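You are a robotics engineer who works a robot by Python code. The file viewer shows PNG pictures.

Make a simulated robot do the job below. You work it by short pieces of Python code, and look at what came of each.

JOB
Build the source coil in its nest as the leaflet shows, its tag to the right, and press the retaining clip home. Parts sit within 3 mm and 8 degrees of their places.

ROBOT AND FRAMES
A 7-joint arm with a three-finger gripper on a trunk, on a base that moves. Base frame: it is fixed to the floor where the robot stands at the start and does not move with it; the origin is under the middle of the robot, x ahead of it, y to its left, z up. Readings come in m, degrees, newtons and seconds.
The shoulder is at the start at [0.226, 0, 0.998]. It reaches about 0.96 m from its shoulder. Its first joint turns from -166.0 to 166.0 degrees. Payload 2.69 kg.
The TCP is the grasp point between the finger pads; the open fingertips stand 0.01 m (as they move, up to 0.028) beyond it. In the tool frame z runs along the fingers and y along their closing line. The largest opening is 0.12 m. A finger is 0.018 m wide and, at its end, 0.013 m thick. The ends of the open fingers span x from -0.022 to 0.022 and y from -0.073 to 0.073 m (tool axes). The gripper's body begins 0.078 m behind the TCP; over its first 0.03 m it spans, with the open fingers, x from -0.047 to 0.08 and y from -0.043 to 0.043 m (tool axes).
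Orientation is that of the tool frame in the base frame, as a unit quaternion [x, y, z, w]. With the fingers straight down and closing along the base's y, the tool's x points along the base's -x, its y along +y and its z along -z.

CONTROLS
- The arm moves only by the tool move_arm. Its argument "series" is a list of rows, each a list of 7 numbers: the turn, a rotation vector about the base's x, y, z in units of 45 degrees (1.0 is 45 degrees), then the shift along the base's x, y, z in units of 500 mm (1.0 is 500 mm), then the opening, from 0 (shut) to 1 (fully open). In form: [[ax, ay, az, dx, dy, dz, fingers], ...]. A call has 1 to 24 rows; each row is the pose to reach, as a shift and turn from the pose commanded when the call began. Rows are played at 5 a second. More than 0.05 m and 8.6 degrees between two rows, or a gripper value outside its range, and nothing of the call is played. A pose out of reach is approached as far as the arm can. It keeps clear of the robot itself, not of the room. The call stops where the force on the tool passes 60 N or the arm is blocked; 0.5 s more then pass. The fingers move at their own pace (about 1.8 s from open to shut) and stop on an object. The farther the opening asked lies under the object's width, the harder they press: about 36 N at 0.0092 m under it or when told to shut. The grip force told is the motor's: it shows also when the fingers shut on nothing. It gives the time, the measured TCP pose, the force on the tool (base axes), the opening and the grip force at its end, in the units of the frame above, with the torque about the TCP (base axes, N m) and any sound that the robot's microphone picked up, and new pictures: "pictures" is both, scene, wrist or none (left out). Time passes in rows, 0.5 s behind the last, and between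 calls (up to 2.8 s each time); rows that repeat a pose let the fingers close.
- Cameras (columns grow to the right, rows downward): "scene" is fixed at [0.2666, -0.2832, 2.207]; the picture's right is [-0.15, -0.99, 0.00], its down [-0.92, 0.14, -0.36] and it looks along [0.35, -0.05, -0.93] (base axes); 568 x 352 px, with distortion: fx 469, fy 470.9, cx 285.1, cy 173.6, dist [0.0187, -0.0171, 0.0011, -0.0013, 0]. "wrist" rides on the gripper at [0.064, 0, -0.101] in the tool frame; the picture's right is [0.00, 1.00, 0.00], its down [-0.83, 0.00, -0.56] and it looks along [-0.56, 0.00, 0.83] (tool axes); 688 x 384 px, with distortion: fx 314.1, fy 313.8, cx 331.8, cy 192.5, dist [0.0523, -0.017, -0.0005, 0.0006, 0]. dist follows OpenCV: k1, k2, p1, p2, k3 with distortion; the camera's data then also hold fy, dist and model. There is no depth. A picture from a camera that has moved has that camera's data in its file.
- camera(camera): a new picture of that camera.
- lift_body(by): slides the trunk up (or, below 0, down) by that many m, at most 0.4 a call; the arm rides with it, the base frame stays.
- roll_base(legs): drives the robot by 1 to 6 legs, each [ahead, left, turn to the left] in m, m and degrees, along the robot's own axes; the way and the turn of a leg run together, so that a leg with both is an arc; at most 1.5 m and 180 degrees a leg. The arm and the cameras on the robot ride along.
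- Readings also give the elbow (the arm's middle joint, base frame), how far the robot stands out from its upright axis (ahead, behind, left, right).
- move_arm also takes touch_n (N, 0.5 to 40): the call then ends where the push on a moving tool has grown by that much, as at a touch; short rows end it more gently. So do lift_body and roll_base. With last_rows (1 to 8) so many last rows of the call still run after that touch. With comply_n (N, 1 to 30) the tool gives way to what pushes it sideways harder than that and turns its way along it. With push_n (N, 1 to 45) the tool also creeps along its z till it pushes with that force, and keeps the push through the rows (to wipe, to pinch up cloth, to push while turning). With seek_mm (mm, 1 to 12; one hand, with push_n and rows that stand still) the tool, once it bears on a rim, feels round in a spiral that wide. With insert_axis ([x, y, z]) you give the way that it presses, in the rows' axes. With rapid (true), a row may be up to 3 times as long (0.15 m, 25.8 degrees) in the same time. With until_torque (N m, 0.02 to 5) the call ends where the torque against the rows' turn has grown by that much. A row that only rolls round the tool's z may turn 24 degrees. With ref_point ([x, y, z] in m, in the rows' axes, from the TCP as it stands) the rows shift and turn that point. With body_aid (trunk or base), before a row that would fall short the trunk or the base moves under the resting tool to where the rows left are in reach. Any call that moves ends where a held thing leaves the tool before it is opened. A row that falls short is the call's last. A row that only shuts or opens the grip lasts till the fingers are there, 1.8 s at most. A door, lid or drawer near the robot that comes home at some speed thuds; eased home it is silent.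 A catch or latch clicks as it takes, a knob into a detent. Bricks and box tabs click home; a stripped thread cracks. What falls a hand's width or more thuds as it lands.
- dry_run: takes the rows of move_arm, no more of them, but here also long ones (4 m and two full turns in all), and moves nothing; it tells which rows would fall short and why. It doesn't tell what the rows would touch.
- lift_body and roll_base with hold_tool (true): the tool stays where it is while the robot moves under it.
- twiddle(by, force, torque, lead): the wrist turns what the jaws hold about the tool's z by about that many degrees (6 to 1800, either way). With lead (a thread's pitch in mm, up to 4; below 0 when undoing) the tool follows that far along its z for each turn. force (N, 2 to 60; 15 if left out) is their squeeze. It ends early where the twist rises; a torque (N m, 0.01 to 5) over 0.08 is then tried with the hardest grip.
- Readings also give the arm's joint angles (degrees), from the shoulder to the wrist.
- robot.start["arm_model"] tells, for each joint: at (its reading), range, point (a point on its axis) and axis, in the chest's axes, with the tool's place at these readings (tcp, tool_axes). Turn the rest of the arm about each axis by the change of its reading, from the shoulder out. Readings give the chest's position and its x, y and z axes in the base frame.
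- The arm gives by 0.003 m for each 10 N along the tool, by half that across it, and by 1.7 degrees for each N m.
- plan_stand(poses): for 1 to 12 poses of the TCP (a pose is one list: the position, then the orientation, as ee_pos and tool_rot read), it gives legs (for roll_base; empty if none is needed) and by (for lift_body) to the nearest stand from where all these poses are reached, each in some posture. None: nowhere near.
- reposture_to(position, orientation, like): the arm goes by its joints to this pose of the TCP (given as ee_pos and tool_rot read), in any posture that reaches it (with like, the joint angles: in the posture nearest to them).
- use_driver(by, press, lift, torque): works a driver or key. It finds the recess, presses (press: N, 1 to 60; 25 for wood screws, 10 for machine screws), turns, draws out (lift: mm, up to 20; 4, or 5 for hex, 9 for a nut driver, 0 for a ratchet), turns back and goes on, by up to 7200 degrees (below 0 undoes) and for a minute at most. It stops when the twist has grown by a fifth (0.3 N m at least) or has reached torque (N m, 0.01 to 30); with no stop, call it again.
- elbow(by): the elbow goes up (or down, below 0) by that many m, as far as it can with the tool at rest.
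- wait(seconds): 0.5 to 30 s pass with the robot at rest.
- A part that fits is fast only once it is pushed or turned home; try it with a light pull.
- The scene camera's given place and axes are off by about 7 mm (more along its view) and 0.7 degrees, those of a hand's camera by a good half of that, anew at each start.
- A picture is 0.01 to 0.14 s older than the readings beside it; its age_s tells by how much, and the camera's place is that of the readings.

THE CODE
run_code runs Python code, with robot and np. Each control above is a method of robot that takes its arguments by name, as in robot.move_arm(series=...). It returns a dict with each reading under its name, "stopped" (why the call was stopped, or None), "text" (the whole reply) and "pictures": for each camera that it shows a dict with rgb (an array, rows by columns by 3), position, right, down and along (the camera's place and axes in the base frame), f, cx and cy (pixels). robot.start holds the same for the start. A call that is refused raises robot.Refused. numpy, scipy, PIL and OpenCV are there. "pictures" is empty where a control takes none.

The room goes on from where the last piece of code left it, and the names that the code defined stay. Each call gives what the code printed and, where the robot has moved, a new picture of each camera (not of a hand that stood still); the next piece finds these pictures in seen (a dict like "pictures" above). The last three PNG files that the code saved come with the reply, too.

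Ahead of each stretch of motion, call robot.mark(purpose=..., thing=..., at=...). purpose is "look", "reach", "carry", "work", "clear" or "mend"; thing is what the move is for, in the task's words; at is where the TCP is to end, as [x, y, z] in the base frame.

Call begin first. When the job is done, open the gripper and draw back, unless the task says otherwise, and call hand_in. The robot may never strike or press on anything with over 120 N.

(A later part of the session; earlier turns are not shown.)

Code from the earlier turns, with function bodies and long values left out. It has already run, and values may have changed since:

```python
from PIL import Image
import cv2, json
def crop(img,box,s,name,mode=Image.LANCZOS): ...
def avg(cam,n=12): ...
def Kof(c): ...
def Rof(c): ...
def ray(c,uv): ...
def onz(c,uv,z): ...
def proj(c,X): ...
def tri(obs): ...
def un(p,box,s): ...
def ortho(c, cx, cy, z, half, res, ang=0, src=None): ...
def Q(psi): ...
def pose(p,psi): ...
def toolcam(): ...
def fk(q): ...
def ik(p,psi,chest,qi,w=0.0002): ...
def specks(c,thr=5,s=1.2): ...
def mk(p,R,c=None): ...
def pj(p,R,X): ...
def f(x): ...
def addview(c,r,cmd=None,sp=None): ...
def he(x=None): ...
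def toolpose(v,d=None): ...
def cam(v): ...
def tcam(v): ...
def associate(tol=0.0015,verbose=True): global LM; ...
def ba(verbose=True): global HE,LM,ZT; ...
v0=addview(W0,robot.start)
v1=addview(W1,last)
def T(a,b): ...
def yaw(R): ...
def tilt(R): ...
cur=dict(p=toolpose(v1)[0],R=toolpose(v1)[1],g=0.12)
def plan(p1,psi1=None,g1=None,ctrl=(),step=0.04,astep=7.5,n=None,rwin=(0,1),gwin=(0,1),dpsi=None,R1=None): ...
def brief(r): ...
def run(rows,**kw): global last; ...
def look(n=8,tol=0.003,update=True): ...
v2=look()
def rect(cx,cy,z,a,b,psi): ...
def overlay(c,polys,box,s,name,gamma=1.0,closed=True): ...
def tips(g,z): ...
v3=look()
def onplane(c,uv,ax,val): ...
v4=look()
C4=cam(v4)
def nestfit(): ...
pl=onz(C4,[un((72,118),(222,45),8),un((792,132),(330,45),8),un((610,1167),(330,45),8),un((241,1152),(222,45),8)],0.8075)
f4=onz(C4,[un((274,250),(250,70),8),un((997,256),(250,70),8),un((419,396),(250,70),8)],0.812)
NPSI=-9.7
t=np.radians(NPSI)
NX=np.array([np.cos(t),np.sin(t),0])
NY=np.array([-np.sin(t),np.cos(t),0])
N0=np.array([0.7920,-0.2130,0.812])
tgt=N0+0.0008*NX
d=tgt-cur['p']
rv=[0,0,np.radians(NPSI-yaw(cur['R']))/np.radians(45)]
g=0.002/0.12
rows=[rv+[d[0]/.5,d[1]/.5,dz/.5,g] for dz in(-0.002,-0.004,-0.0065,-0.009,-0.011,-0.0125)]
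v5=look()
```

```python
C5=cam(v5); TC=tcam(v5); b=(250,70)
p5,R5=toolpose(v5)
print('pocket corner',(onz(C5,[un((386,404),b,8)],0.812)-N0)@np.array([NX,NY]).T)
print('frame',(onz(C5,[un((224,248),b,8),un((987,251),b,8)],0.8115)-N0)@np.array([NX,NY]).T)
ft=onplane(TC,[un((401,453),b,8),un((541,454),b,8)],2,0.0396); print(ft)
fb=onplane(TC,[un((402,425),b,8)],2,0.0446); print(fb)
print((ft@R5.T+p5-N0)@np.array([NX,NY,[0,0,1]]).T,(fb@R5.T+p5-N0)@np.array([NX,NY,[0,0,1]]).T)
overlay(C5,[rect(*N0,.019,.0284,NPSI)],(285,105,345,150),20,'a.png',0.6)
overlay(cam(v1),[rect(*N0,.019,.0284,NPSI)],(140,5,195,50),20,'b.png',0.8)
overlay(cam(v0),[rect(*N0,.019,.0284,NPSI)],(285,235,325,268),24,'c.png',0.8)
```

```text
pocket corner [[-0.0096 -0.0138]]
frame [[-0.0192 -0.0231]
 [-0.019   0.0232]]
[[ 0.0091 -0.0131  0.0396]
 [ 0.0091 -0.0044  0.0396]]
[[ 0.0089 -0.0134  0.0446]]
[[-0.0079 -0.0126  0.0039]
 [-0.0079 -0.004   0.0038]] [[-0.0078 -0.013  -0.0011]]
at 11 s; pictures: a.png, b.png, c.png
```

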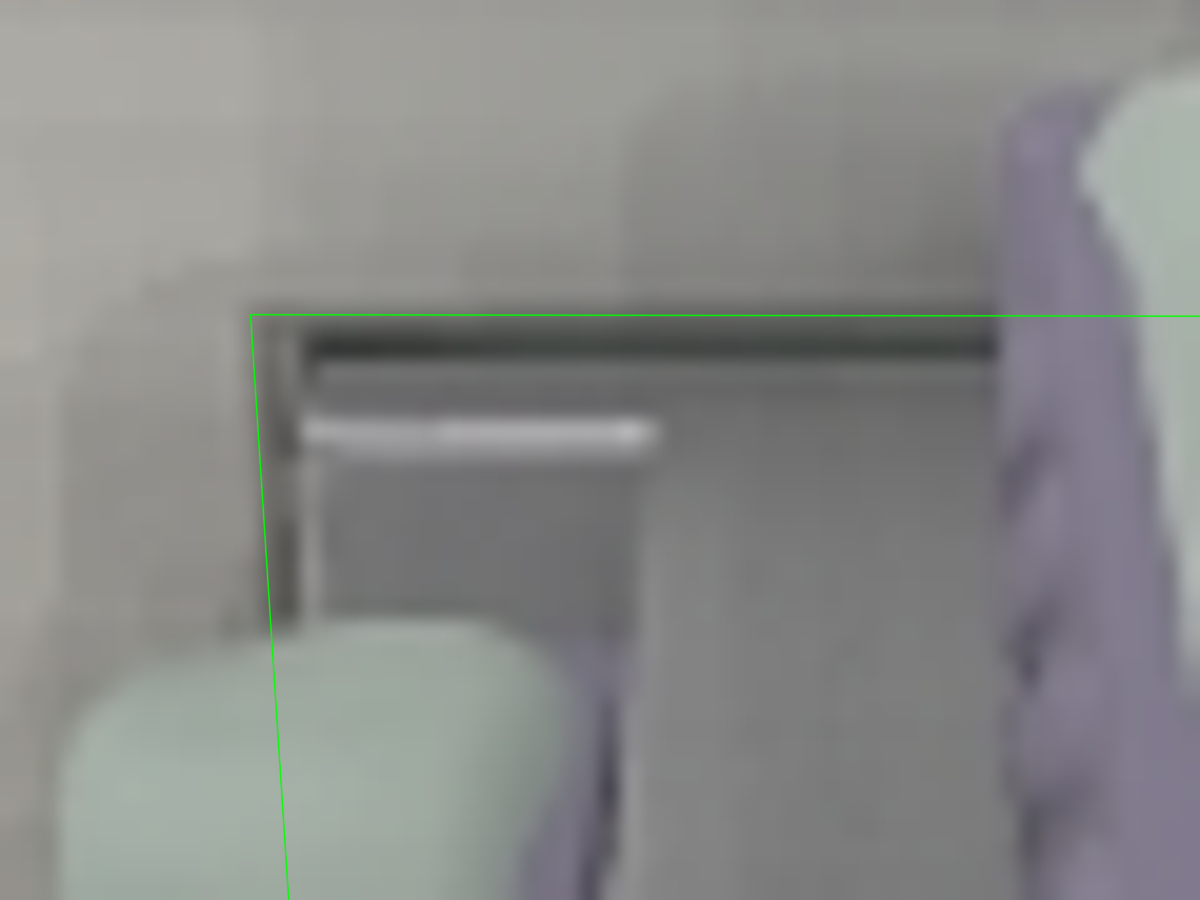

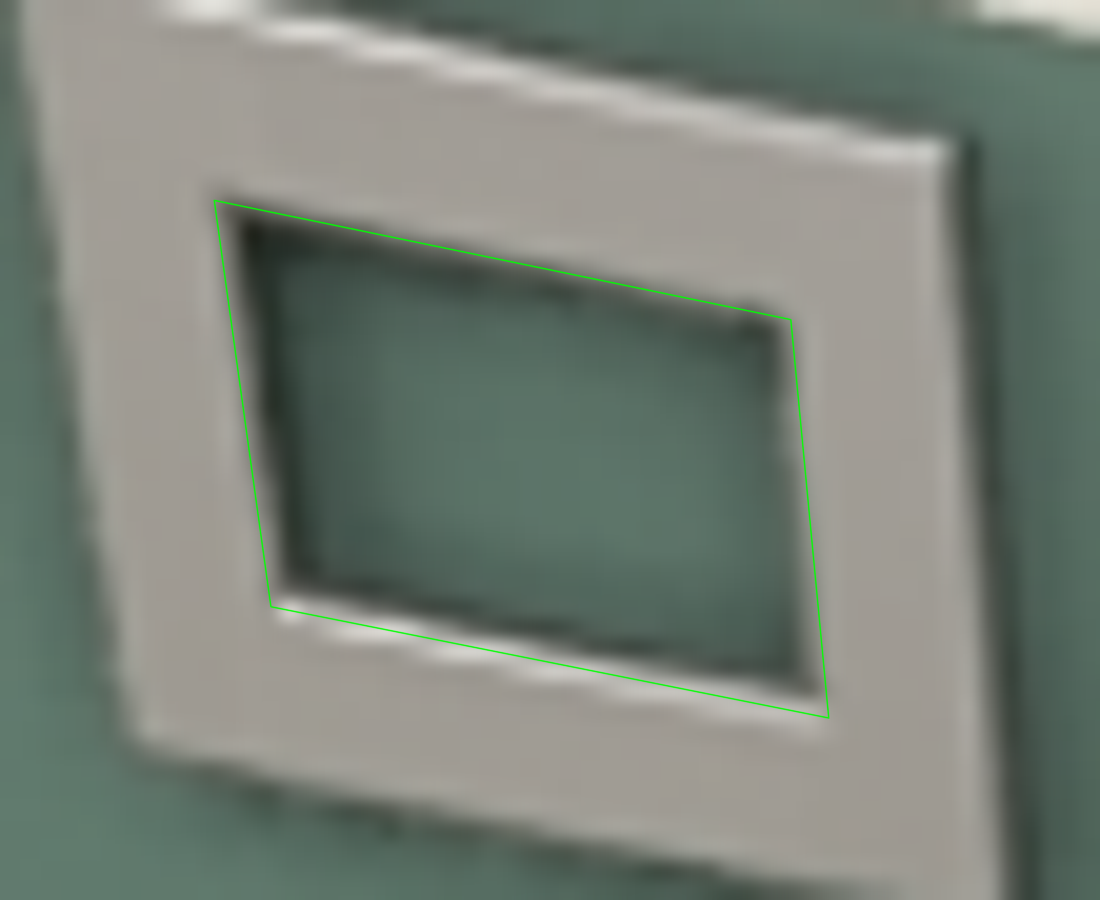

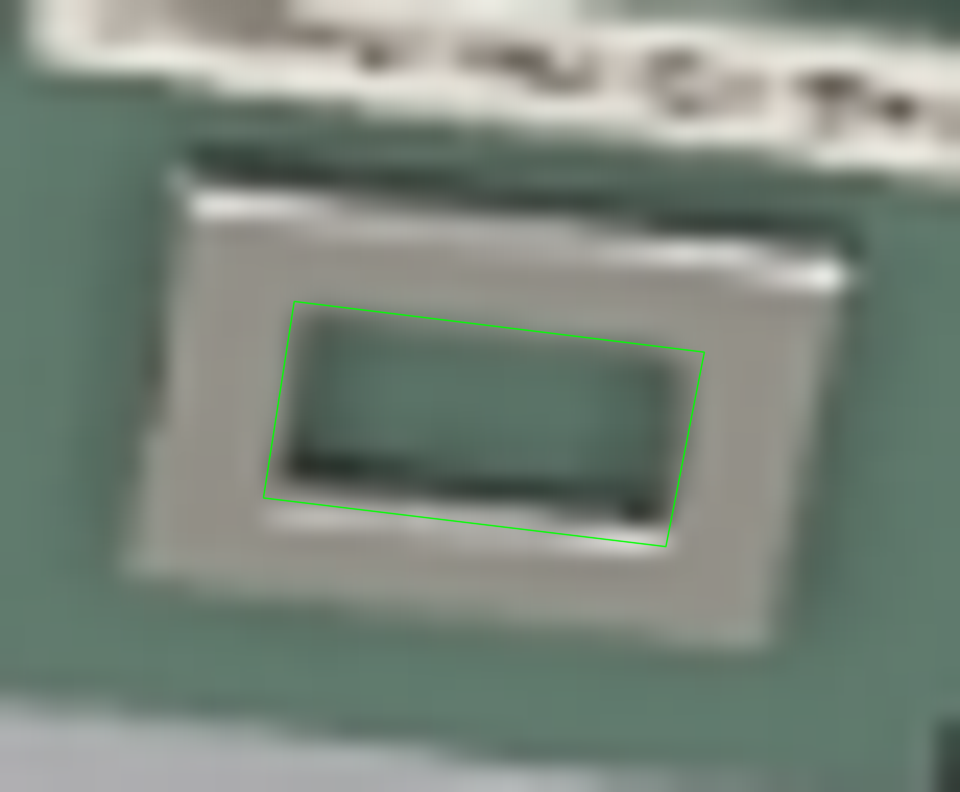

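```python
d=-0.0006*NX-0.0004*NY
rows=[[0,0,0,d[0]/.5,d[1]/.5,dz/.5,g] for dz in(0,-0.0015,-0.003,-0.0042,-0.005)]
r=run([list(map(float,x)) for x in rows],touch_n=8)
v6=look()
crop(v6['c']['rgb'],(250,70,400,210),8,'a.png',Image.BICUBIC)
```

```text
{'stopped': None, 'time_s': 12.6, 'ee_pos': [0.7926, -0.211, 0.8525], 'tool_rot': [0.088, 0.996, 0.0, -0.002], 'contact_force': [0.3, 1.6, 5.8], 'moment': [0.13, -0.03, 0.05], 'grip_width': 0.0088, 'grip_force': 36.3, 'joint angles': [-5.7, 105.4, 84.9, 118.7, 74.0, 86.9, 76.8], 'elbow': [0.9043, 0.1338, 1.0977], "joints allow a turn about the tool's z of": [90.0, -250.0], 'chest position': [0.4557, 0.1318, 0.9979]}
expected [ 0.7927 -0.2128  0.8504] -9.87
landmarks 80 [31, 54, 32, 25, 42, 41, 42]
HE mm [ 4.45  2.13 -6.88] deg [-0.14  0.25 -0.04] ZT 0.7981 sd [0.28 0.23 0.37] [0.07 0.06 0.07] 0.53
3 25 med px 0.12 [-0.45  0.05 -0.35] [0.02 0.05 0.04]
4 42 med px 0.08 [-0.01  0.2   0.56] [-0.04  0.01 -0.04]
5 41 med px 0.09 [-0.03  0.15 -0.36] [0.07 0.01 0.02]
6 42 med px 0.11 [ 0.21 -0.69  0.43] [-0.04 -0.01  0.  ]
tool [ 0.7932 -0.2126  0.8524] yaw -9.89 tilt [-0.12 -0.06] | p1 [ 0.7933 -0.2128  0.8514] p2 [ 0.7926 -0.211   0.8525] cmd [ 0.7927 -0.2128  0.8504]
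at 13 s; pictures: scene, wrist, a.png
```

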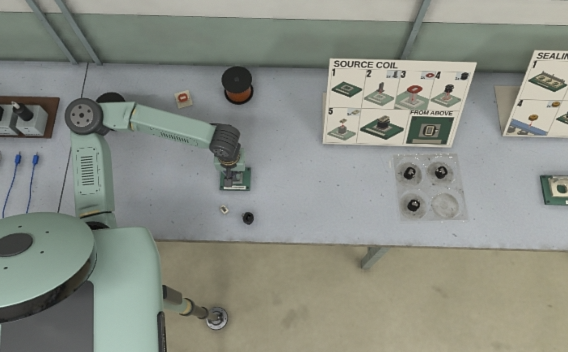

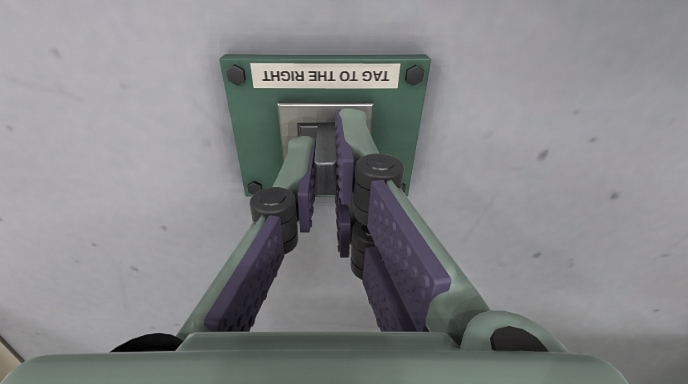

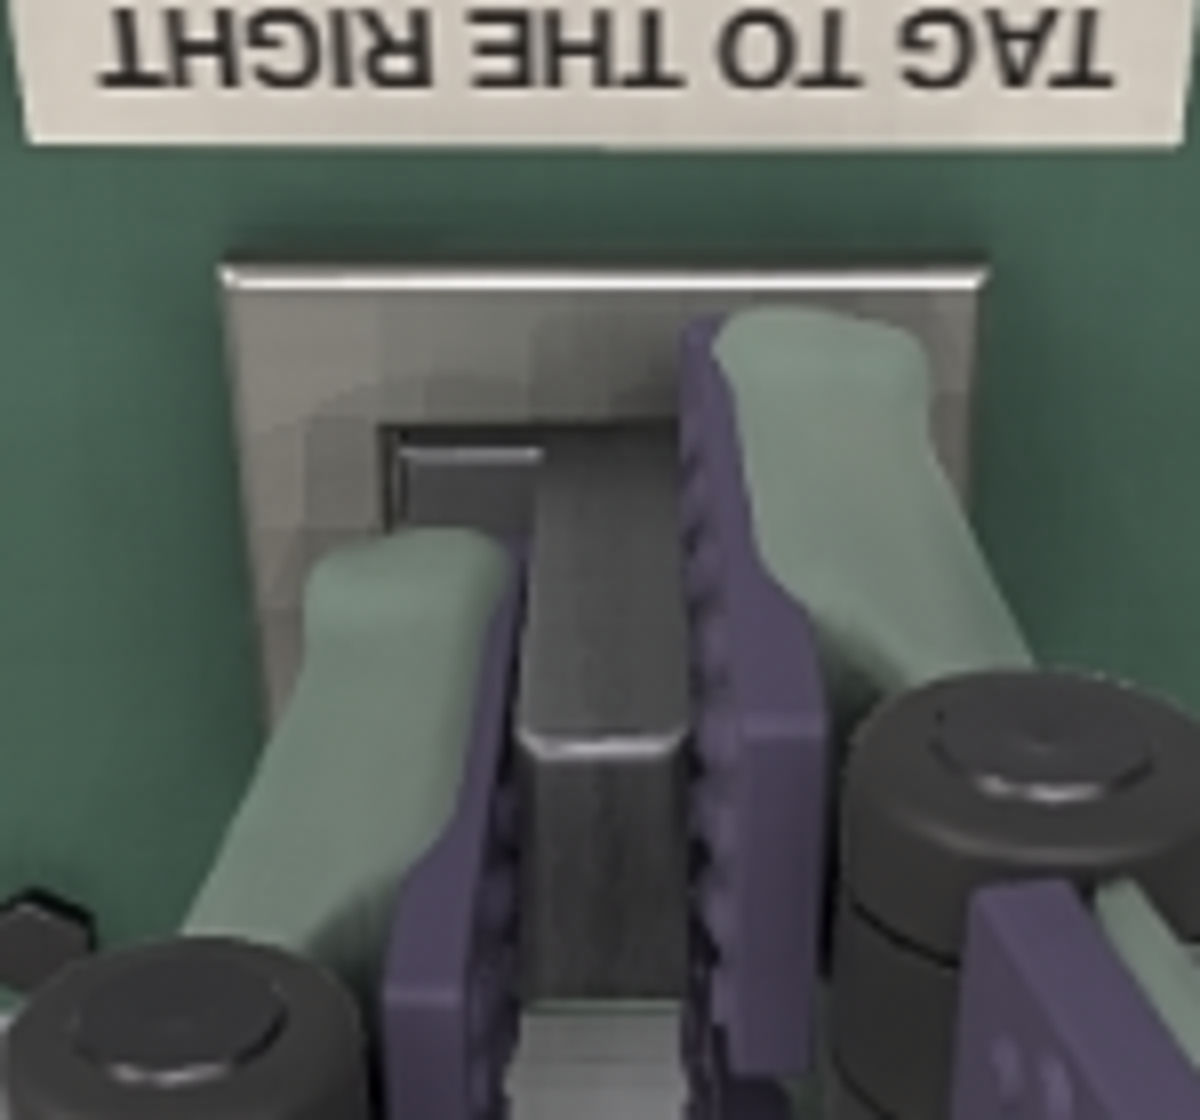

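```python
C1,C2,C3=cam(v1),cam(v2),cam(v3)
b1=(280,212);b2=(35,250)
H=[tri([(C1,un(a,b1,16)),(C2,un(b,b2,12))]) for a,b in(((402,478),(340,512)),((578,458),(600,540)),((597,537),(622,620)),((418,560),(368,597)))]
for h in H: print(*h)
print(np.mean([h[0] for h in H],0))
Bc=[tri([(C1,un(a,b1,16)),(C2,un(b,b2,12))]) for a,b in(((205,262),(112,157)),((688,197),(855,242)),((797,620),(975,735)),((338,678),(318,665)))]
for h in Bc: print('base',*h)
print('rib',*tri([(C1,un((678,418),b1,16)),(C2,un((775,517),b2,12))]))
Hc=np.mean([h[0] for h in H],0)
o=[ortho(C,Hc[0],Hc[1],Hc[2],0.035,0.0001) for C in (C1,C2,C3)]
Image.fromarray(np.hstack(o)).save('a.png')
```

```text
[ 1.0989 -0.0798  0.8108] [array([0.11, 0.12]), array([-0.13, -0.26])]
[ 1.0957 -0.062   0.811 ] [array([-0.01, -0.01]), array([0.02, 0.03])]
[ 1.1064 -0.0606  0.8107] [array([-0.2 , -0.21]), array([0.23, 0.44])]
[ 1.1109 -0.0789  0.8099] [array([0., 0.]), array([-0.  , -0.01])]
[ 1.103  -0.0703  0.8106]
base [ 1.0782 -0.0999  0.8008] [array([-0.1 , -0.13]), array([0.12, 0.28])]
base [ 1.0705 -0.051   0.7996] [array([-0.18, -0.21]), array([0.21, 0.44])]
base [ 1.1275 -0.0399  0.8014] [array([-0.09, -0.09]), array([0.11, 0.19])]
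base [ 1.1366 -0.0892  0.801 ] [array([-0.01, -0.01]), array([0.01, 0.01])]
rib [ 1.0932 -0.0519  0.8078] [array([0.01, 0.01]), array([-0.01, -0.02])]
at 13 s; pictures: none, as the robot has not moved
```

```python
o=[ortho(C,Hc[0],Hc[1],Hc[2],0.025,0.0001,ang=9) for C in (C1,C2,C3)]
o=[cv2.drawMarker(np.ascontiguousarray(x),(250,250),(0,255,0),cv2.MARKER_CROSS,500,1) for x in o]
Image.fromarray(np.hstack(o)).save('d.png')
```

```text
at 13 s; pictures: d.png
```

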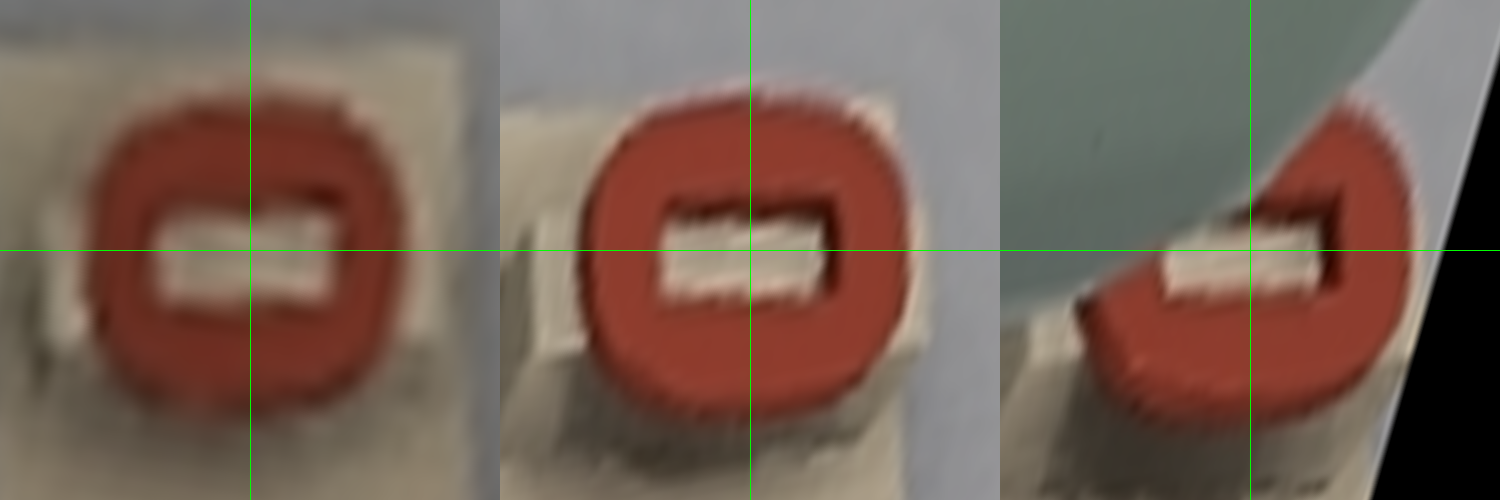

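```python
robot.mark(purpose="clear",thing="core",at=[0.7932,-0.2126,0.90])
cur['p']=cur['p']-[0,0,0.0018]   # commanded pose lies lower by the arm's give
rows=[[0,0,0,0,0,0.0015/.5,0.016/.12],[0,0,0,0,0,0.002/.5,0.026/.12],[0,0,0,0,0,0.012/.5,0.034/.12],[0,0,0,0,0,0.032/.5,0.042/.12],[0,0,0,0,0,0.050/.5,0.048/.12]]
run(rows)
v7=look()
C7=cam(v7)
overlay(C7,[rect(N0[0],N0[1],0.8485,.0164,.0088,NPSI),rect(N0[0],N0[1],.8128,.0164,.026,NPSI),rect(*N0,.019,.0284,NPSI)],(285,70,370,160),13,'a.png',0.8)
```

```text
{'stopped': None, 'time_s': 14.3, 'ee_pos': [0.7941, -0.213, 0.9007], 'tool_rot': [0.088, 0.996, 0.0, -0.001], 'contact_force': [-0.1, -0.9, 0.9], 'moment': [0.06, 0.05, -0.02], 'grip_width': 0.0481, 'grip_force': 0.0, 'joint angles': [-6.0, 108.6, 79.5, 116.1, 68.8, 90.8, 78.1], 'elbow': [0.8986, 0.1329, 1.1192], "joints allow a turn about the tool's z of": [100.0, -250.0], 'chest position': [0.456, 0.1316, 0.9977]}
expected [ 0.7932 -0.2126  0.9006] -9.89
landmarks 88 [33, 55, 32, 26, 43, 43, 43, 44]
HE mm [ 4.43  2.1  -6.89] deg [-0.14  0.26 -0.05] ZT 0.7981 sd [0.27 0.22 0.37] [0.06 0.06 0.07] 0.52
4 43 med px 0.08 [0.08 0.09 0.53] [-0.03  0.02 -0.03]
5 43 med px 0.11 [ 0.07  0.03 -0.39] [0.08 0.03 0.03]
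6 43 med px 0.13 [ 0.3  -0.79  0.39] [-0.03 -0.    0.01]
7 44 med px 0.13 [-0.37  0.35  0.2 ] [-0.03 -0.05 -0.03]
tool [ 0.7939 -0.2127  0.9014] yaw -9.95 tilt [-0.04 -0.04] | p1 [ 0.7944 -0.2131  0.9016] p2 [ 0.7941 -0.213   0.9007] cmd [ 0.7932 -0.2126  0.9006]
at 14 s; pictures: scene, wrist, a.png
```

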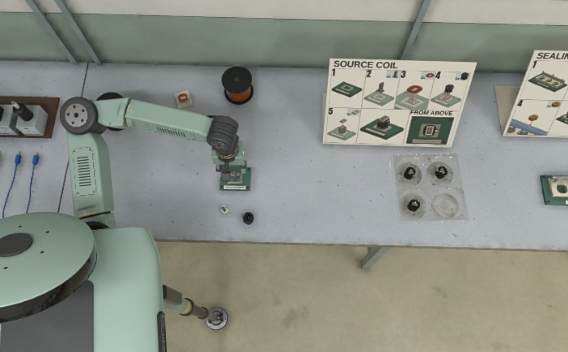

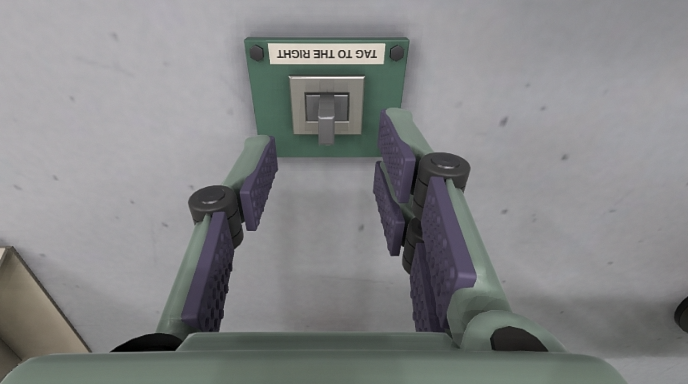

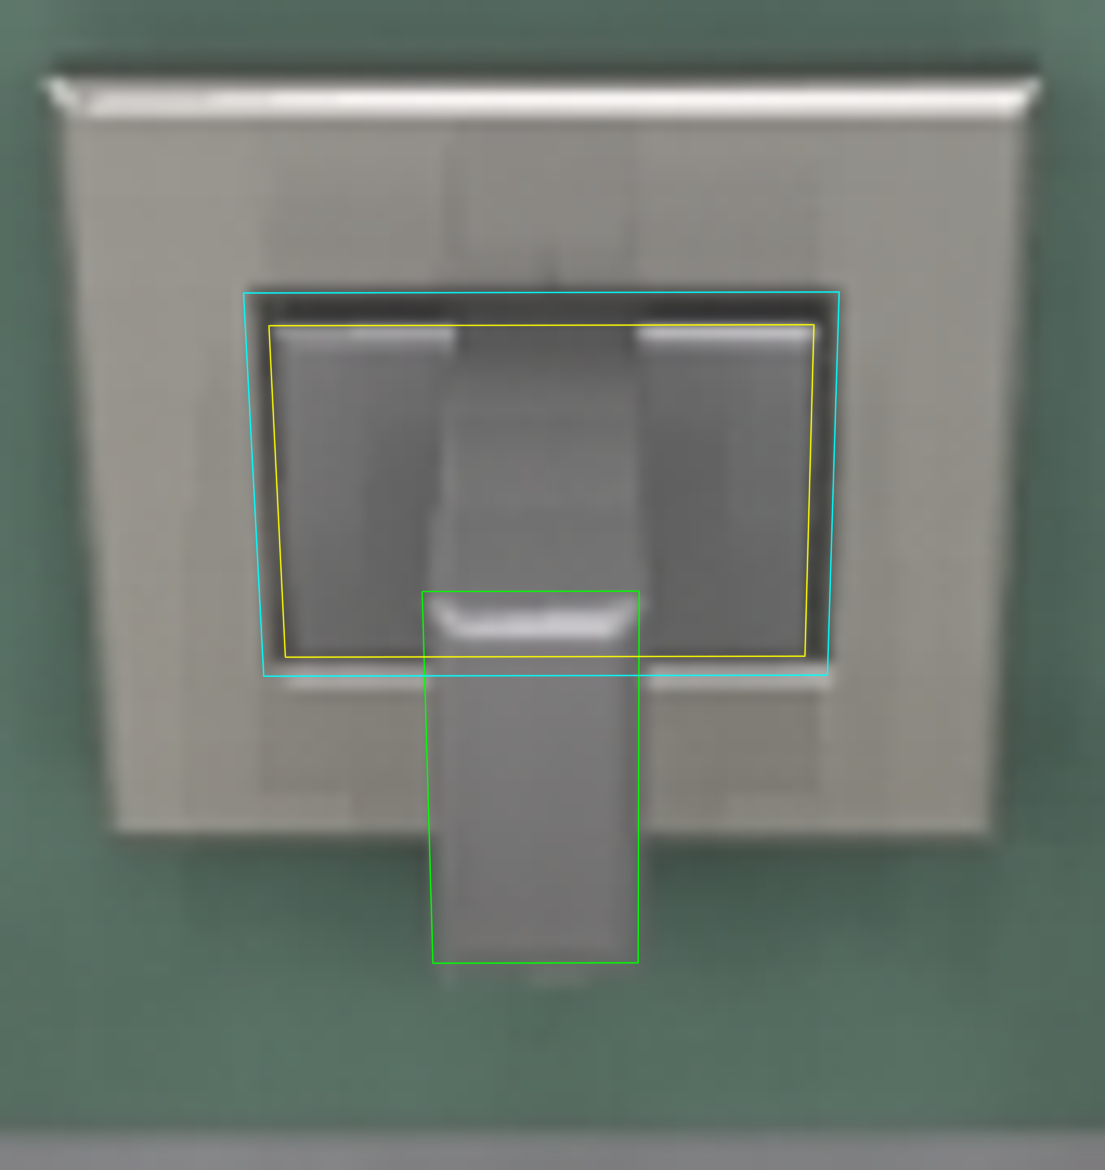

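```python
robot.mark(purpose="reach",thing="washer",at=[1.103,-0.0703,0.8342])
tgt=np.array([1.103,-0.0703,0.853])
rows=plan(tgt,99,0.046,ctrl=[cur['p']+[0.08,0.06,0.04],tgt+[0,0,0.10],tgt+[0,0,0.05]],rwin=(0.0,0.9),step=0.04,astep=8.3)
print(len(rows),robot.dry_run(series=rows)['text'])
run(rows)
v8=look()
C8=cam(v8)
crop(C8['rgb'],(0,0,688,384),2,'b.png')
o=ortho(C8,Hc[0],Hc[1],0.8106,0.03,0.00005,ang=9); o=cv2.drawMarker(np.ascontiguousarray(o),(600,600),(0,255,0),cv2.MARKER_CROSS,1200,1)
Image.fromarray(o).save('a.png')
```

```text
19 every row is in reach
{'stopped': None, 'time_s': 18.4, 'ee_pos': [1.1027, -0.0698, 0.8515], 'tool_rot': [0.76, -0.65, 0.001, 0.0], 'contact_force': [-0.3, 0.1, 0.0], 'moment': [0.0, -0.01, -0.02], 'grip_width': 0.0464, 'grip_force': 0.1, 'joint angles': [-21.1, 105.4, 94.5, 82.1, 74.2, 87.9, 21.0], 'elbow': [0.8933, 0.2234, 1.0918], "joints allow a turn about the tool's z of": [150.0, -200.0], 'chest position': [0.4563, 0.1324, 0.998]}
expected [ 1.103  -0.0703  0.853 ] 99.0
landmarks 88 [33, 55, 32, 26, 43, 43, 43, 44, 11]
HE mm [ 4.55  2.08 -6.91] deg [-0.16  0.28 -0.06] ZT 0.7982 sd [0.24 0.21 0.34] [0.05 0.05 0.06] 0.43
5 43 med px 0.12 [ 0.1   0.08 -0.37] [0.08 0.03 0.03]
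6 43 med px 0.13 [ 0.33 -0.74  0.41] [-0.03  0.    0.01]
7 44 med px 0.13 [-0.36  0.4   0.2 ] [-0.04 -0.04 -0.03]
8 11 med px 0.09 [ 0.08 -0.21 -0.06] [ 0.03  0.03 -0.02]
tool [ 1.1029 -0.0704  0.8522] yaw 99.01 tilt [0.03 0.07] | p1 [ 1.1029 -0.0705  0.8531] p2 [ 1.1027 -0.0698  0.8515] cmd [ 1.103  -0.0703  0.853 ]
at 18 s; pictures: scene, wrist, b.png, a.png
```

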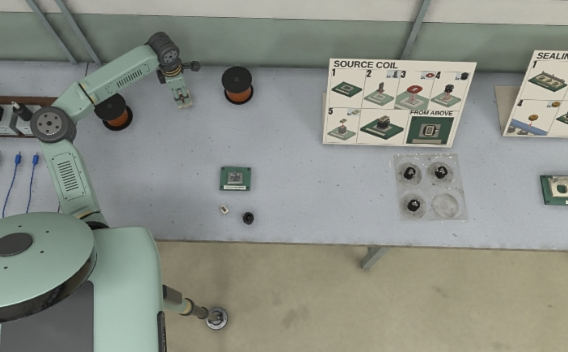

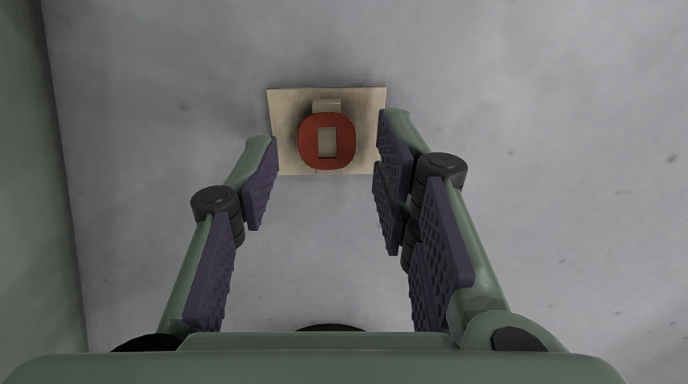

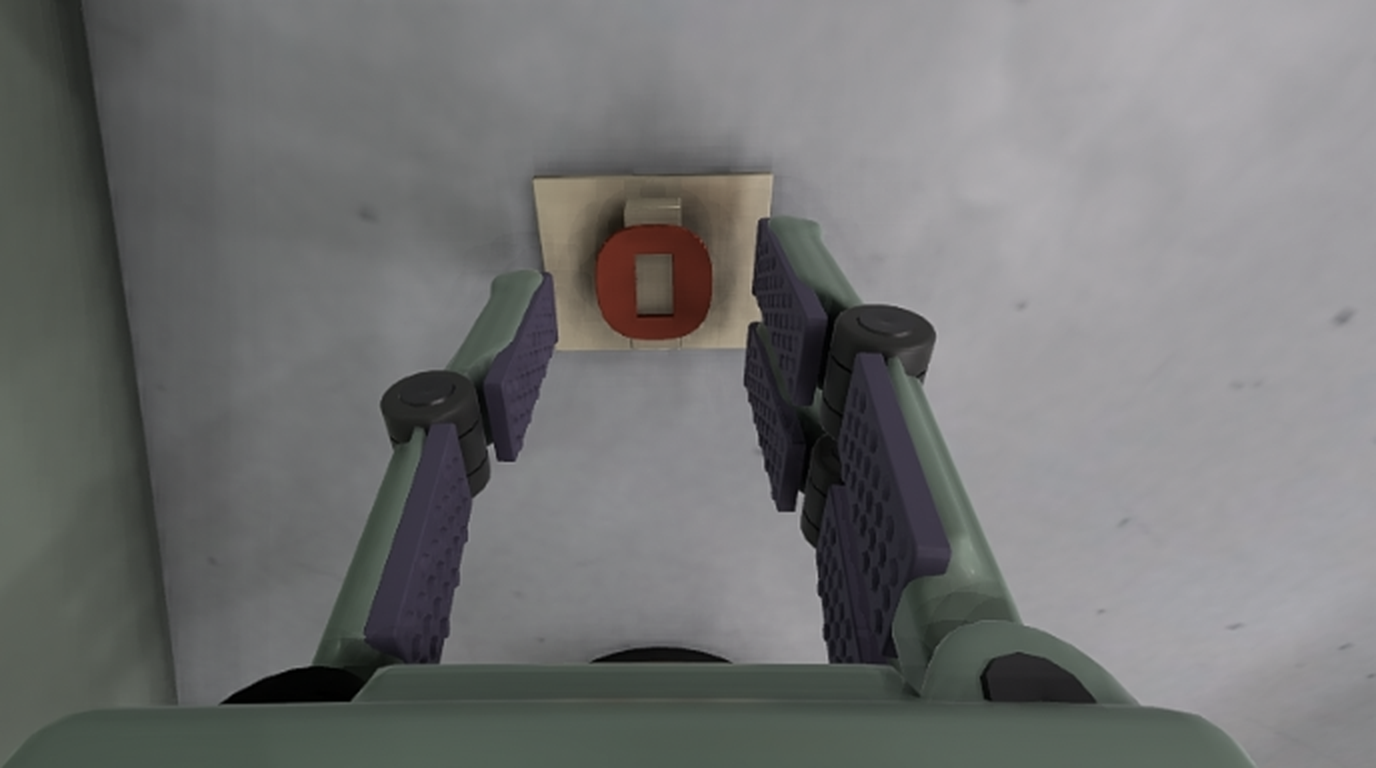

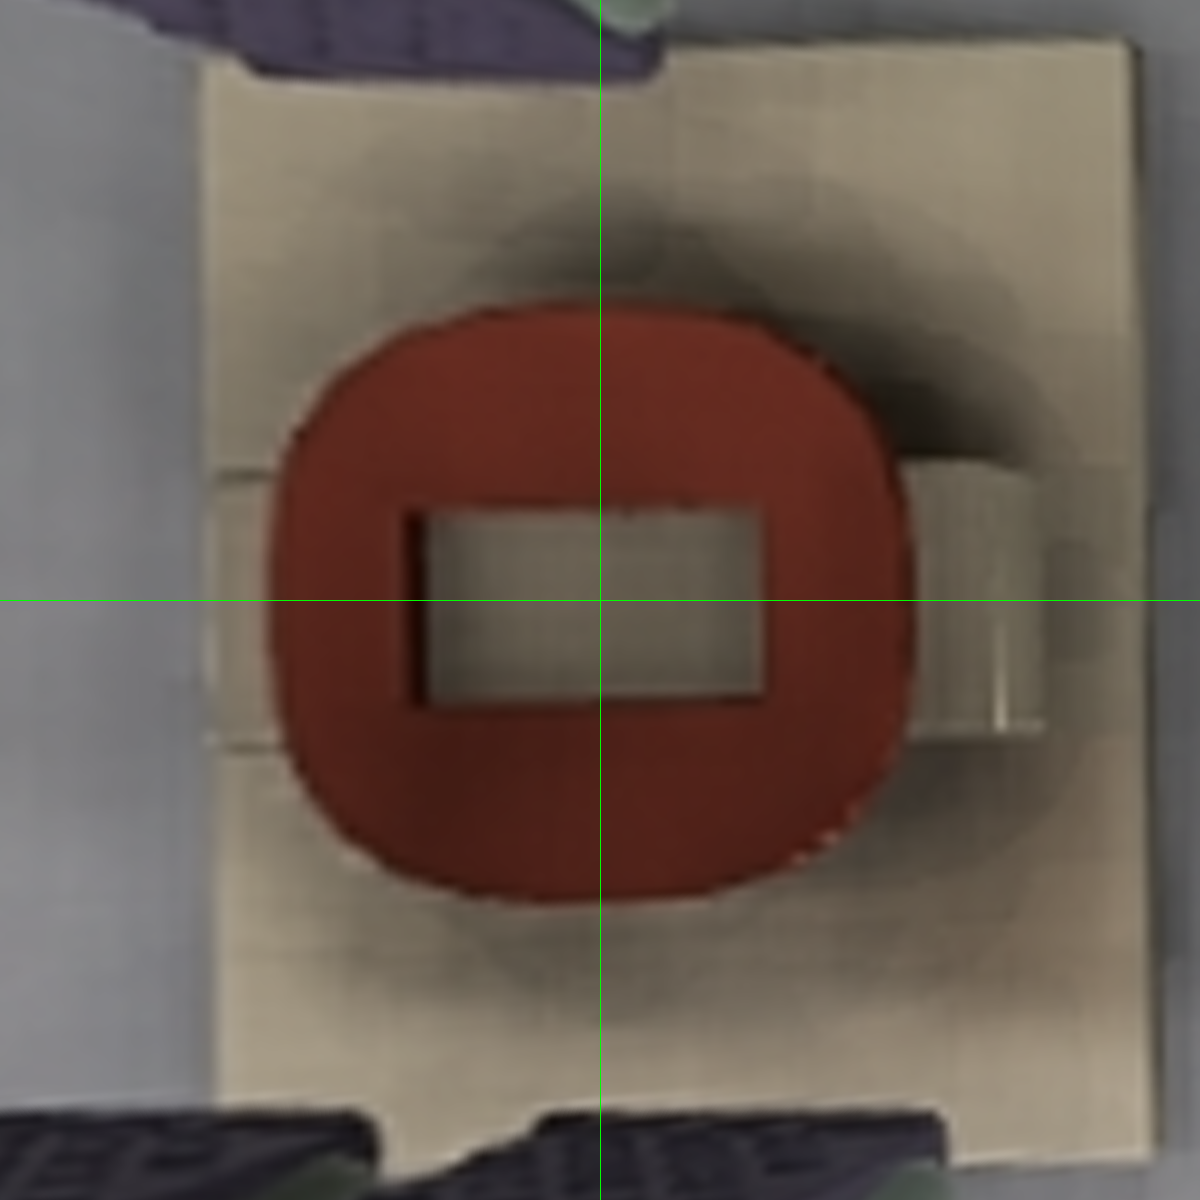

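```python
def unortho(px,cx,cy,z,half,res,ang):
    n=int(2*half/res); U=(px[0]-(n-1)/2)*res; V=(px[1]-(n-1)/2)*res
    a=np.radians(ang); ex=np.array([np.cos(a),np.sin(a)]); ey=np.array([-np.sin(a),np.cos(a)])
    return np.r_[np.array([cx,cy])-V*ex-U*ey,z]
C1,C2,C8=cam(v1),cam(v2),cam(v8)
u8=[proj(C8,unortho(p,Hc[0],Hc[1],0.8106,0.03,0.00005,9))[0] for p in((768,703),(406,710),(404,510),(765,505))]
Hh=[tri([(C1,un(a,b1,16)),(C2,un(b,b2,12)),(C8,u)]) for (a,b),u in zip((((402,478),(340,512)),((578,458),(600,540)),((597,537),(622,620)),((418,560),(368,597))),u8)]
for h in Hh: print(*h)
zw=np.mean([h[0][2] for h in Hh]); Wc=onz(C8,u8,zw).mean(0); print(Wc)
tgt=np.array([Wc[0],Wc[1],zw-0.001-0.0037+0.028]);print(tgt)
rows=plan(tgt,99.8,0.039,n=3)
rows+= [rows[-1][:6]+[0.026/0.12]]*2
run(rows)
v9=look()
crop(v9['c']['rgb'],(250,80,410,220),8,'a.png',Image.BICUBIC)
```

```text
[ 1.0991 -0.0796  0.8107] [array([0.12, 0.17]), array([-0.02, -0.24]), array([ 0.21, -0.2 ])]
[ 1.096  -0.0618  0.8108] [array([-0.02,  0.04]), array([0.13, 0.02]), array([ 0.16, -0.12])]
[ 1.1059 -0.0603  0.8111] [array([-0.13, -0.25]), array([0.09, 0.51]), array([-0.05, -0.09])]
[ 1.1091 -0.0782  0.8113] [array([ 0.23, -0.19]), array([-0.53,  0.23]), array([-0.25, -0.29])]
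[ 1.1025 -0.0699  0.811 ]
[ 1.1025 -0.0699  0.8343]
{'stopped': None, 'time_s': 20.3, 'ee_pos': [1.1031, -0.0705, 0.8344], 'tool_rot': [0.764, -0.646, 0.001, -0.001], 'contact_force': [0.3, 0.1, 0.0], 'mean force': [0.29, 0.12, -0.04], 'moment': [-0.01, 0.01, 0.02], 'grip_width': 0.0296, 'grip_force': 10.0, 'joint angles': [-21.2, 104.2, 95.7, 82.7, 75.3, 86.4, 19.9], 'elbow': [0.8956, 0.2258, 1.0813], "joints allow a turn about the tool's z of": [150.0, -200.0], 'chest position': [0.4564, 0.1324, 0.998]}
expected [ 1.1025 -0.0699  0.8343] 99.8
landmarks 93 [33, 56, 32, 27, 43, 43, 43, 44, 15, 12]
HE mm [ 4.58  2.07 -6.92] deg [-0.17  0.27 -0.05] ZT 0.7983 sd [0.23 0.21 0.34] [0.05 0.05 0.06] 0.4
6 43 med px 0.13 [ 0.3  -0.74  0.44] [-0.03  0.    0.01]
7 44 med px 0.13 [-0.39  0.4   0.21] [-0.04 -0.04 -0.03]
8 15 med px 0.13 [ 0.08 -0.46  0.13] [ 0.03  0.01 -0.02]
9 12 med px 0.12 [ 0.07  0.4  -0.36] [0.01 0.02 0.01]
tool [ 1.1032 -0.0706  0.8341] yaw 99.74 tilt [0.05 0.07] | p1 [ 1.1031 -0.0715  0.8344] p2 [ 1.1031 -0.0705  0.8344] cmd [ 1.1025 -0.0699  0.8343]
at 20 s; pictures: scene, wrist, a.png
```

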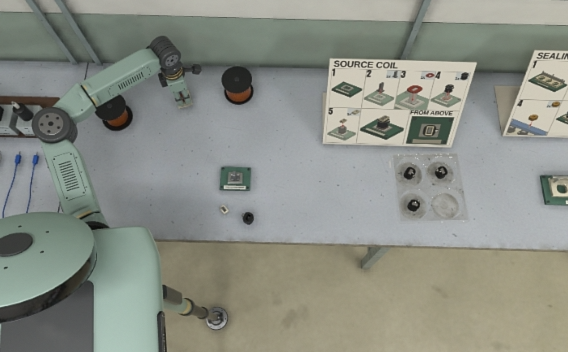

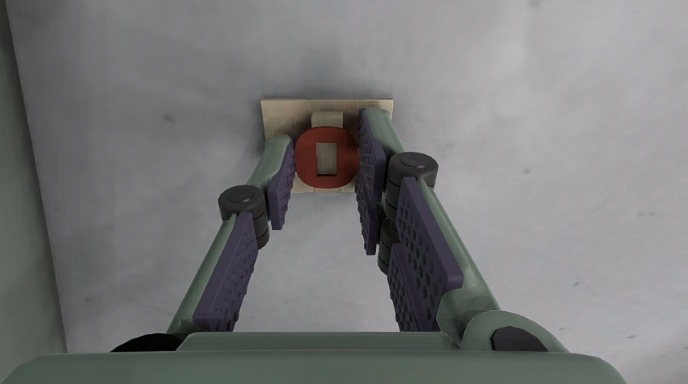

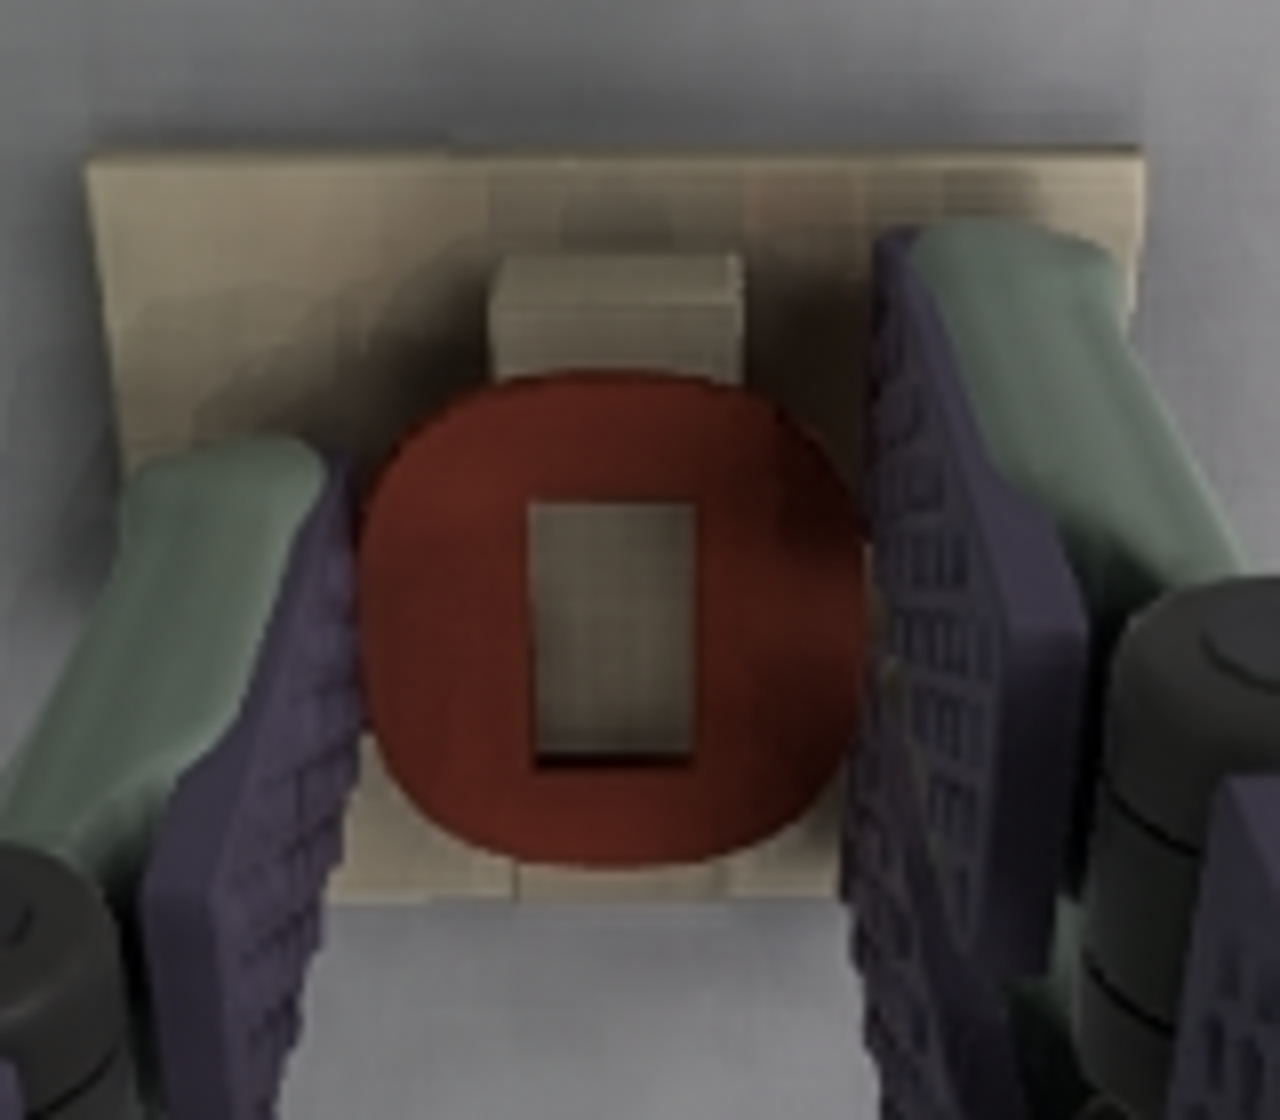

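```python
TC=tcam(v9); b=(250,80)
hw=onplane(TC,[un(p,b,8) for p in((528,502),(697,503),(694,772),(533,772))],2,0.0231);print(hw,hw.mean(0))
POST=N0+0.0004*NX+0.0002*NY; POST[2]=0.8488
def tcp_for(world,off,psi): return np.array(world)-Q(psi).apply(off)
tgt=tcp_for([POST[0],POST[1],POST[2]+0.004],[*hw.mean(0)[:2],0.0251],NPSI); print(tgt)
robot.mark(purpose="carry",thing="washer",at=[float(tgt[0]),float(tgt[1]),0.841])
rows=plan(tgt,NPSI,None,ctrl=[cur['p']+[0,0,0.13],tgt+[0,0,0.08],tgt+[0,0,0.045]],rwin=(0.08,0.92),step=0.04,astep=8.3)
print(len(rows),robot.dry_run(series=rows)['text'])
run(rows)
v10=look()
C=cam(v10)
overlay(C,[rect(*POST,.0164,.0088,NPSI)],(250,80,410,220),8,'a.png',0.8)
```

```text
[[ 0.0081 -0.0046  0.0231]
 [ 0.0081  0.0049  0.0231]
 [-0.0097  0.005   0.0231]
 [-0.0097 -0.0048  0.0231]] [-0.0008  0.0001  0.0231]
[ 0.7916 -0.2129  0.8779]
20 every row is in reach
{'stopped': None, 'time_s': 24.8, 'ee_pos': [0.7877, -0.2116, 0.8784], 'tool_rot': [0.086, 0.996, 0.002, 0.0], 'contact_force': [0.6, 0.5, -0.9], 'moment': [0.0, -0.02, 0.03], 'grip_width': 0.0296, 'grip_force': 9.9, 'joint angles': [-5.1, 104.2, 80.1, 117.9, 72.8, 92.1, 75.5], 'elbow': [0.9084, 0.1281, 1.0951], "joints allow a turn about the tool's z of": [100.0, -250.0], 'chest position': [0.4564, 0.1324, 0.998]}
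expected [ 0.7916 -0.2129  0.8779] -9.7
landmarks 97 [33, 55, 32, 26, 43, 43, 43, 48, 15, 12, 47]
HE mm [ 4.59  2.09 -6.92] deg [-0.17  0.27 -0.03] ZT 0.7983 sd [0.23 0.21 0.34] [0.04 0.05 0.06] 0.4
7 48 med px 0.15 [-0.54  0.46  0.14] [-0.04 -0.04 -0.04]
8 15 med px 0.13 [ 0.07 -0.51  0.1 ] [ 0.02  0.01 -0.03]
9 12 med px 0.12 [ 0.06  0.35 -0.38] [0.   0.02 0.01]
10 47 med px 0.12 [ 0.7  -0.1   0.34] [ 0.02 -0.    0.06]
tool [ 0.7894 -0.2122  0.8793] yaw -9.67 tilt [0.07 0.25] | p1 [ 0.7897 -0.2127  0.8796] p2 [ 0.7877 -0.2116  0.8784] cmd [ 0.7916 -0.2129  0.8779]
at 25 s; pictures: scene, wrist, a.png
```

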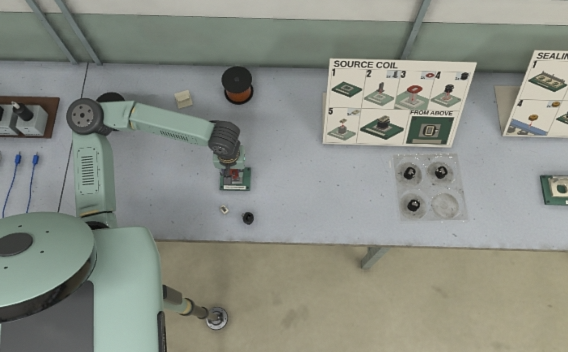

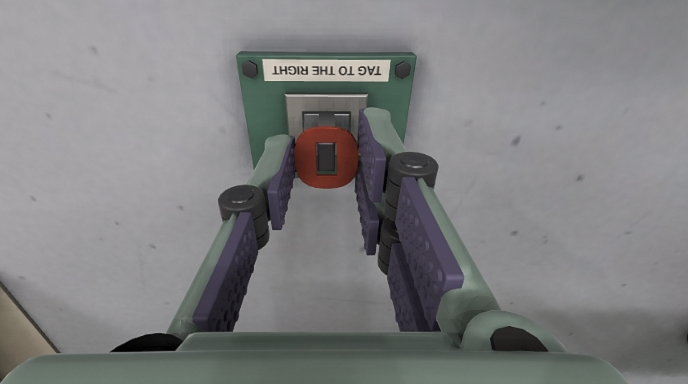

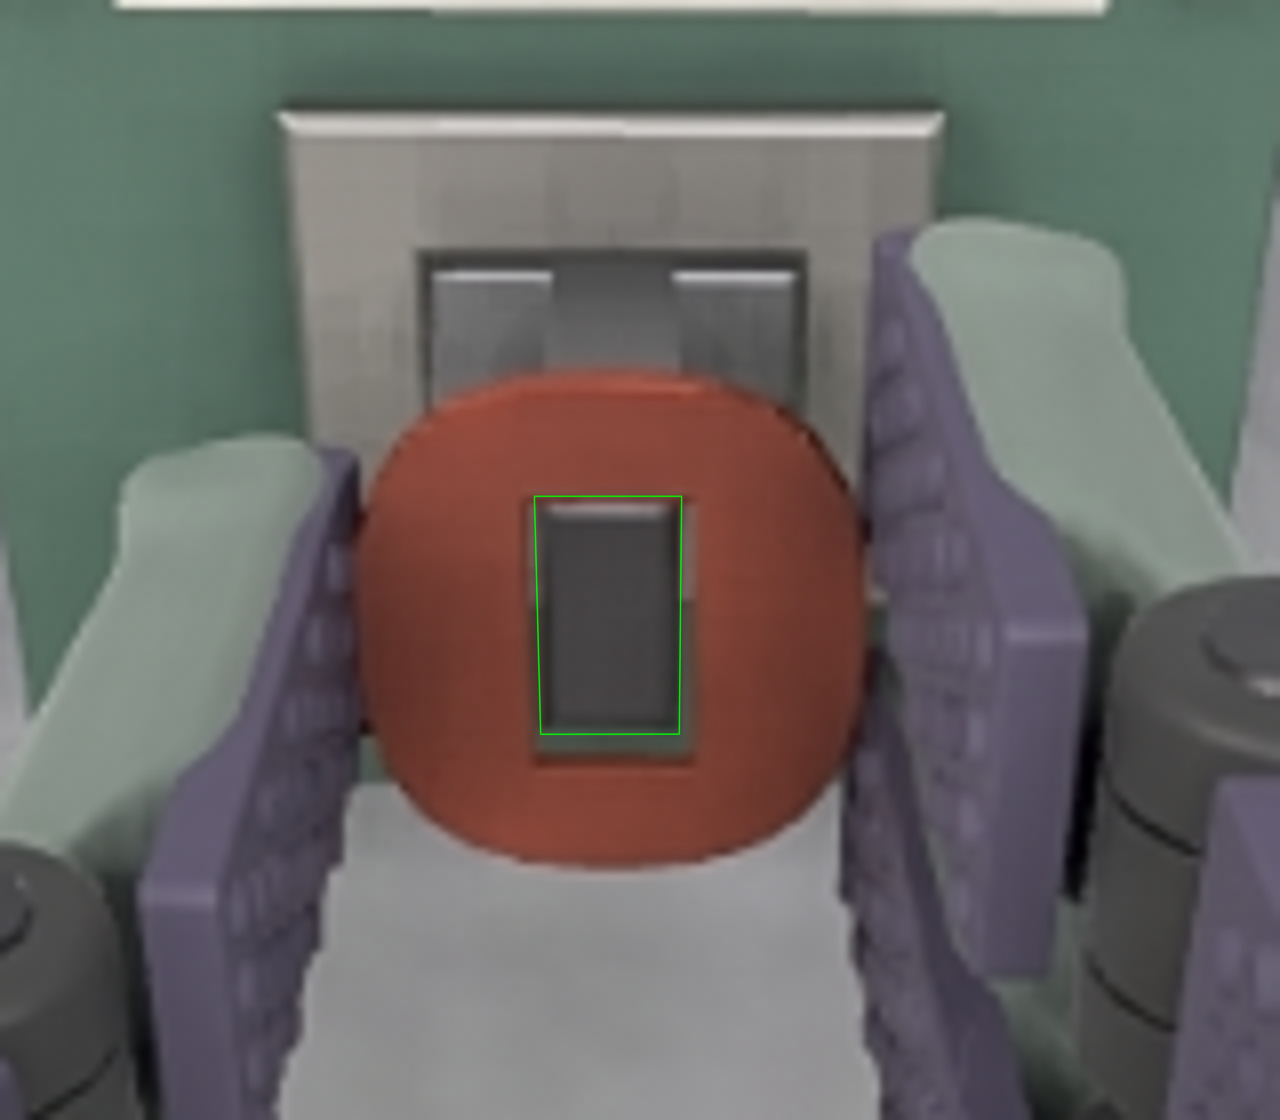

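```python
TC=tcam(v10); b=(250,80)
hw2=onplane(TC,[un(p,b,8) for p in((526,500),(697,501),(694,771),(532,770))],2,0.0231);print(hw2.mean(0))
tgt=tcp_for([POST[0],POST[1],POST[2]],[*hw.mean(0)[:2],0.0251],NPSI); d=tgt-cur['p']; print(d)
g=0.026/0.12
rows=[[0,0,0,d[0]*k/.5,d[1]*k/.5,dz/.5,g] for k,dz in((0.85,-0.0015),(0.9,-0.003),(0.9,-0.0045),(0.9,-0.0065),(0.9,-0.009),(0.9,-0.012))]
r=run([list(map(float,x)) for x in rows],touch_n=3)
v11=look()
C=cam(v11)
overlay(C,[rect(*POST,.0164,.0088,NPSI)],(250,80,410,220),8,'a.png',0.8)
```

```text
[-0.0006  0.0001  0.0231]
[ 0.0022 -0.0006 -0.0054]
{'stopped': None, 'time_s': 26.5, 'ee_pos': [0.7932, -0.2131, 0.8671], 'tool_rot': [0.084, 0.996, 0.002, 0.001], 'contact_force': [-0.2, 0.4, -0.5], 'moment': [0.01, -0.02, -0.01], 'grip_width': 0.0296, 'grip_force': 11.2, 'joint angles': [-5.2, 103.3, 81.6, 118.1, 74.3, 91.1, 75.7], 'elbow': [0.9076, 0.1291, 1.0871], "joints allow a turn about the tool's z of": [100.0, -250.0], 'chest position': [0.4563, 0.1325, 0.998]}
expected [ 0.7914 -0.2128  0.8673] -9.67
landmarks 101 [33, 55, 32, 26, 43, 44, 43, 49, 15, 12, 48, 52]
HE mm [ 4.59  2.08 -6.93] deg [-0.16  0.27 -0.04] ZT 0.7983 sd [0.23 0.2  0.34] [0.04 0.04 0.06] 0.39
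8 15 med px 0.13 [ 0.08 -0.51  0.12] [ 0.02  0.01 -0.03]
9 12 med px 0.12 [ 0.07  0.35 -0.37] [0.   0.02 0.01]
10 48 med px 0.12 [ 0.72 -0.15  0.37] [ 0.01 -0.01  0.07]
11 52 med px 0.13 [-0.12  0.31 -0.22] [ 0.01  0.04 -0.  ]
tool [ 0.7919 -0.2128  0.8665] yaw -9.59 tilt [0.06 0.23] | p1 [ 0.7909 -0.2132  0.8664] p2 [ 0.7932 -0.2131  0.8671] cmd [ 0.7914 -0.2128  0.8673]
at 26 s; pictures: scene, wrist, a.png
```

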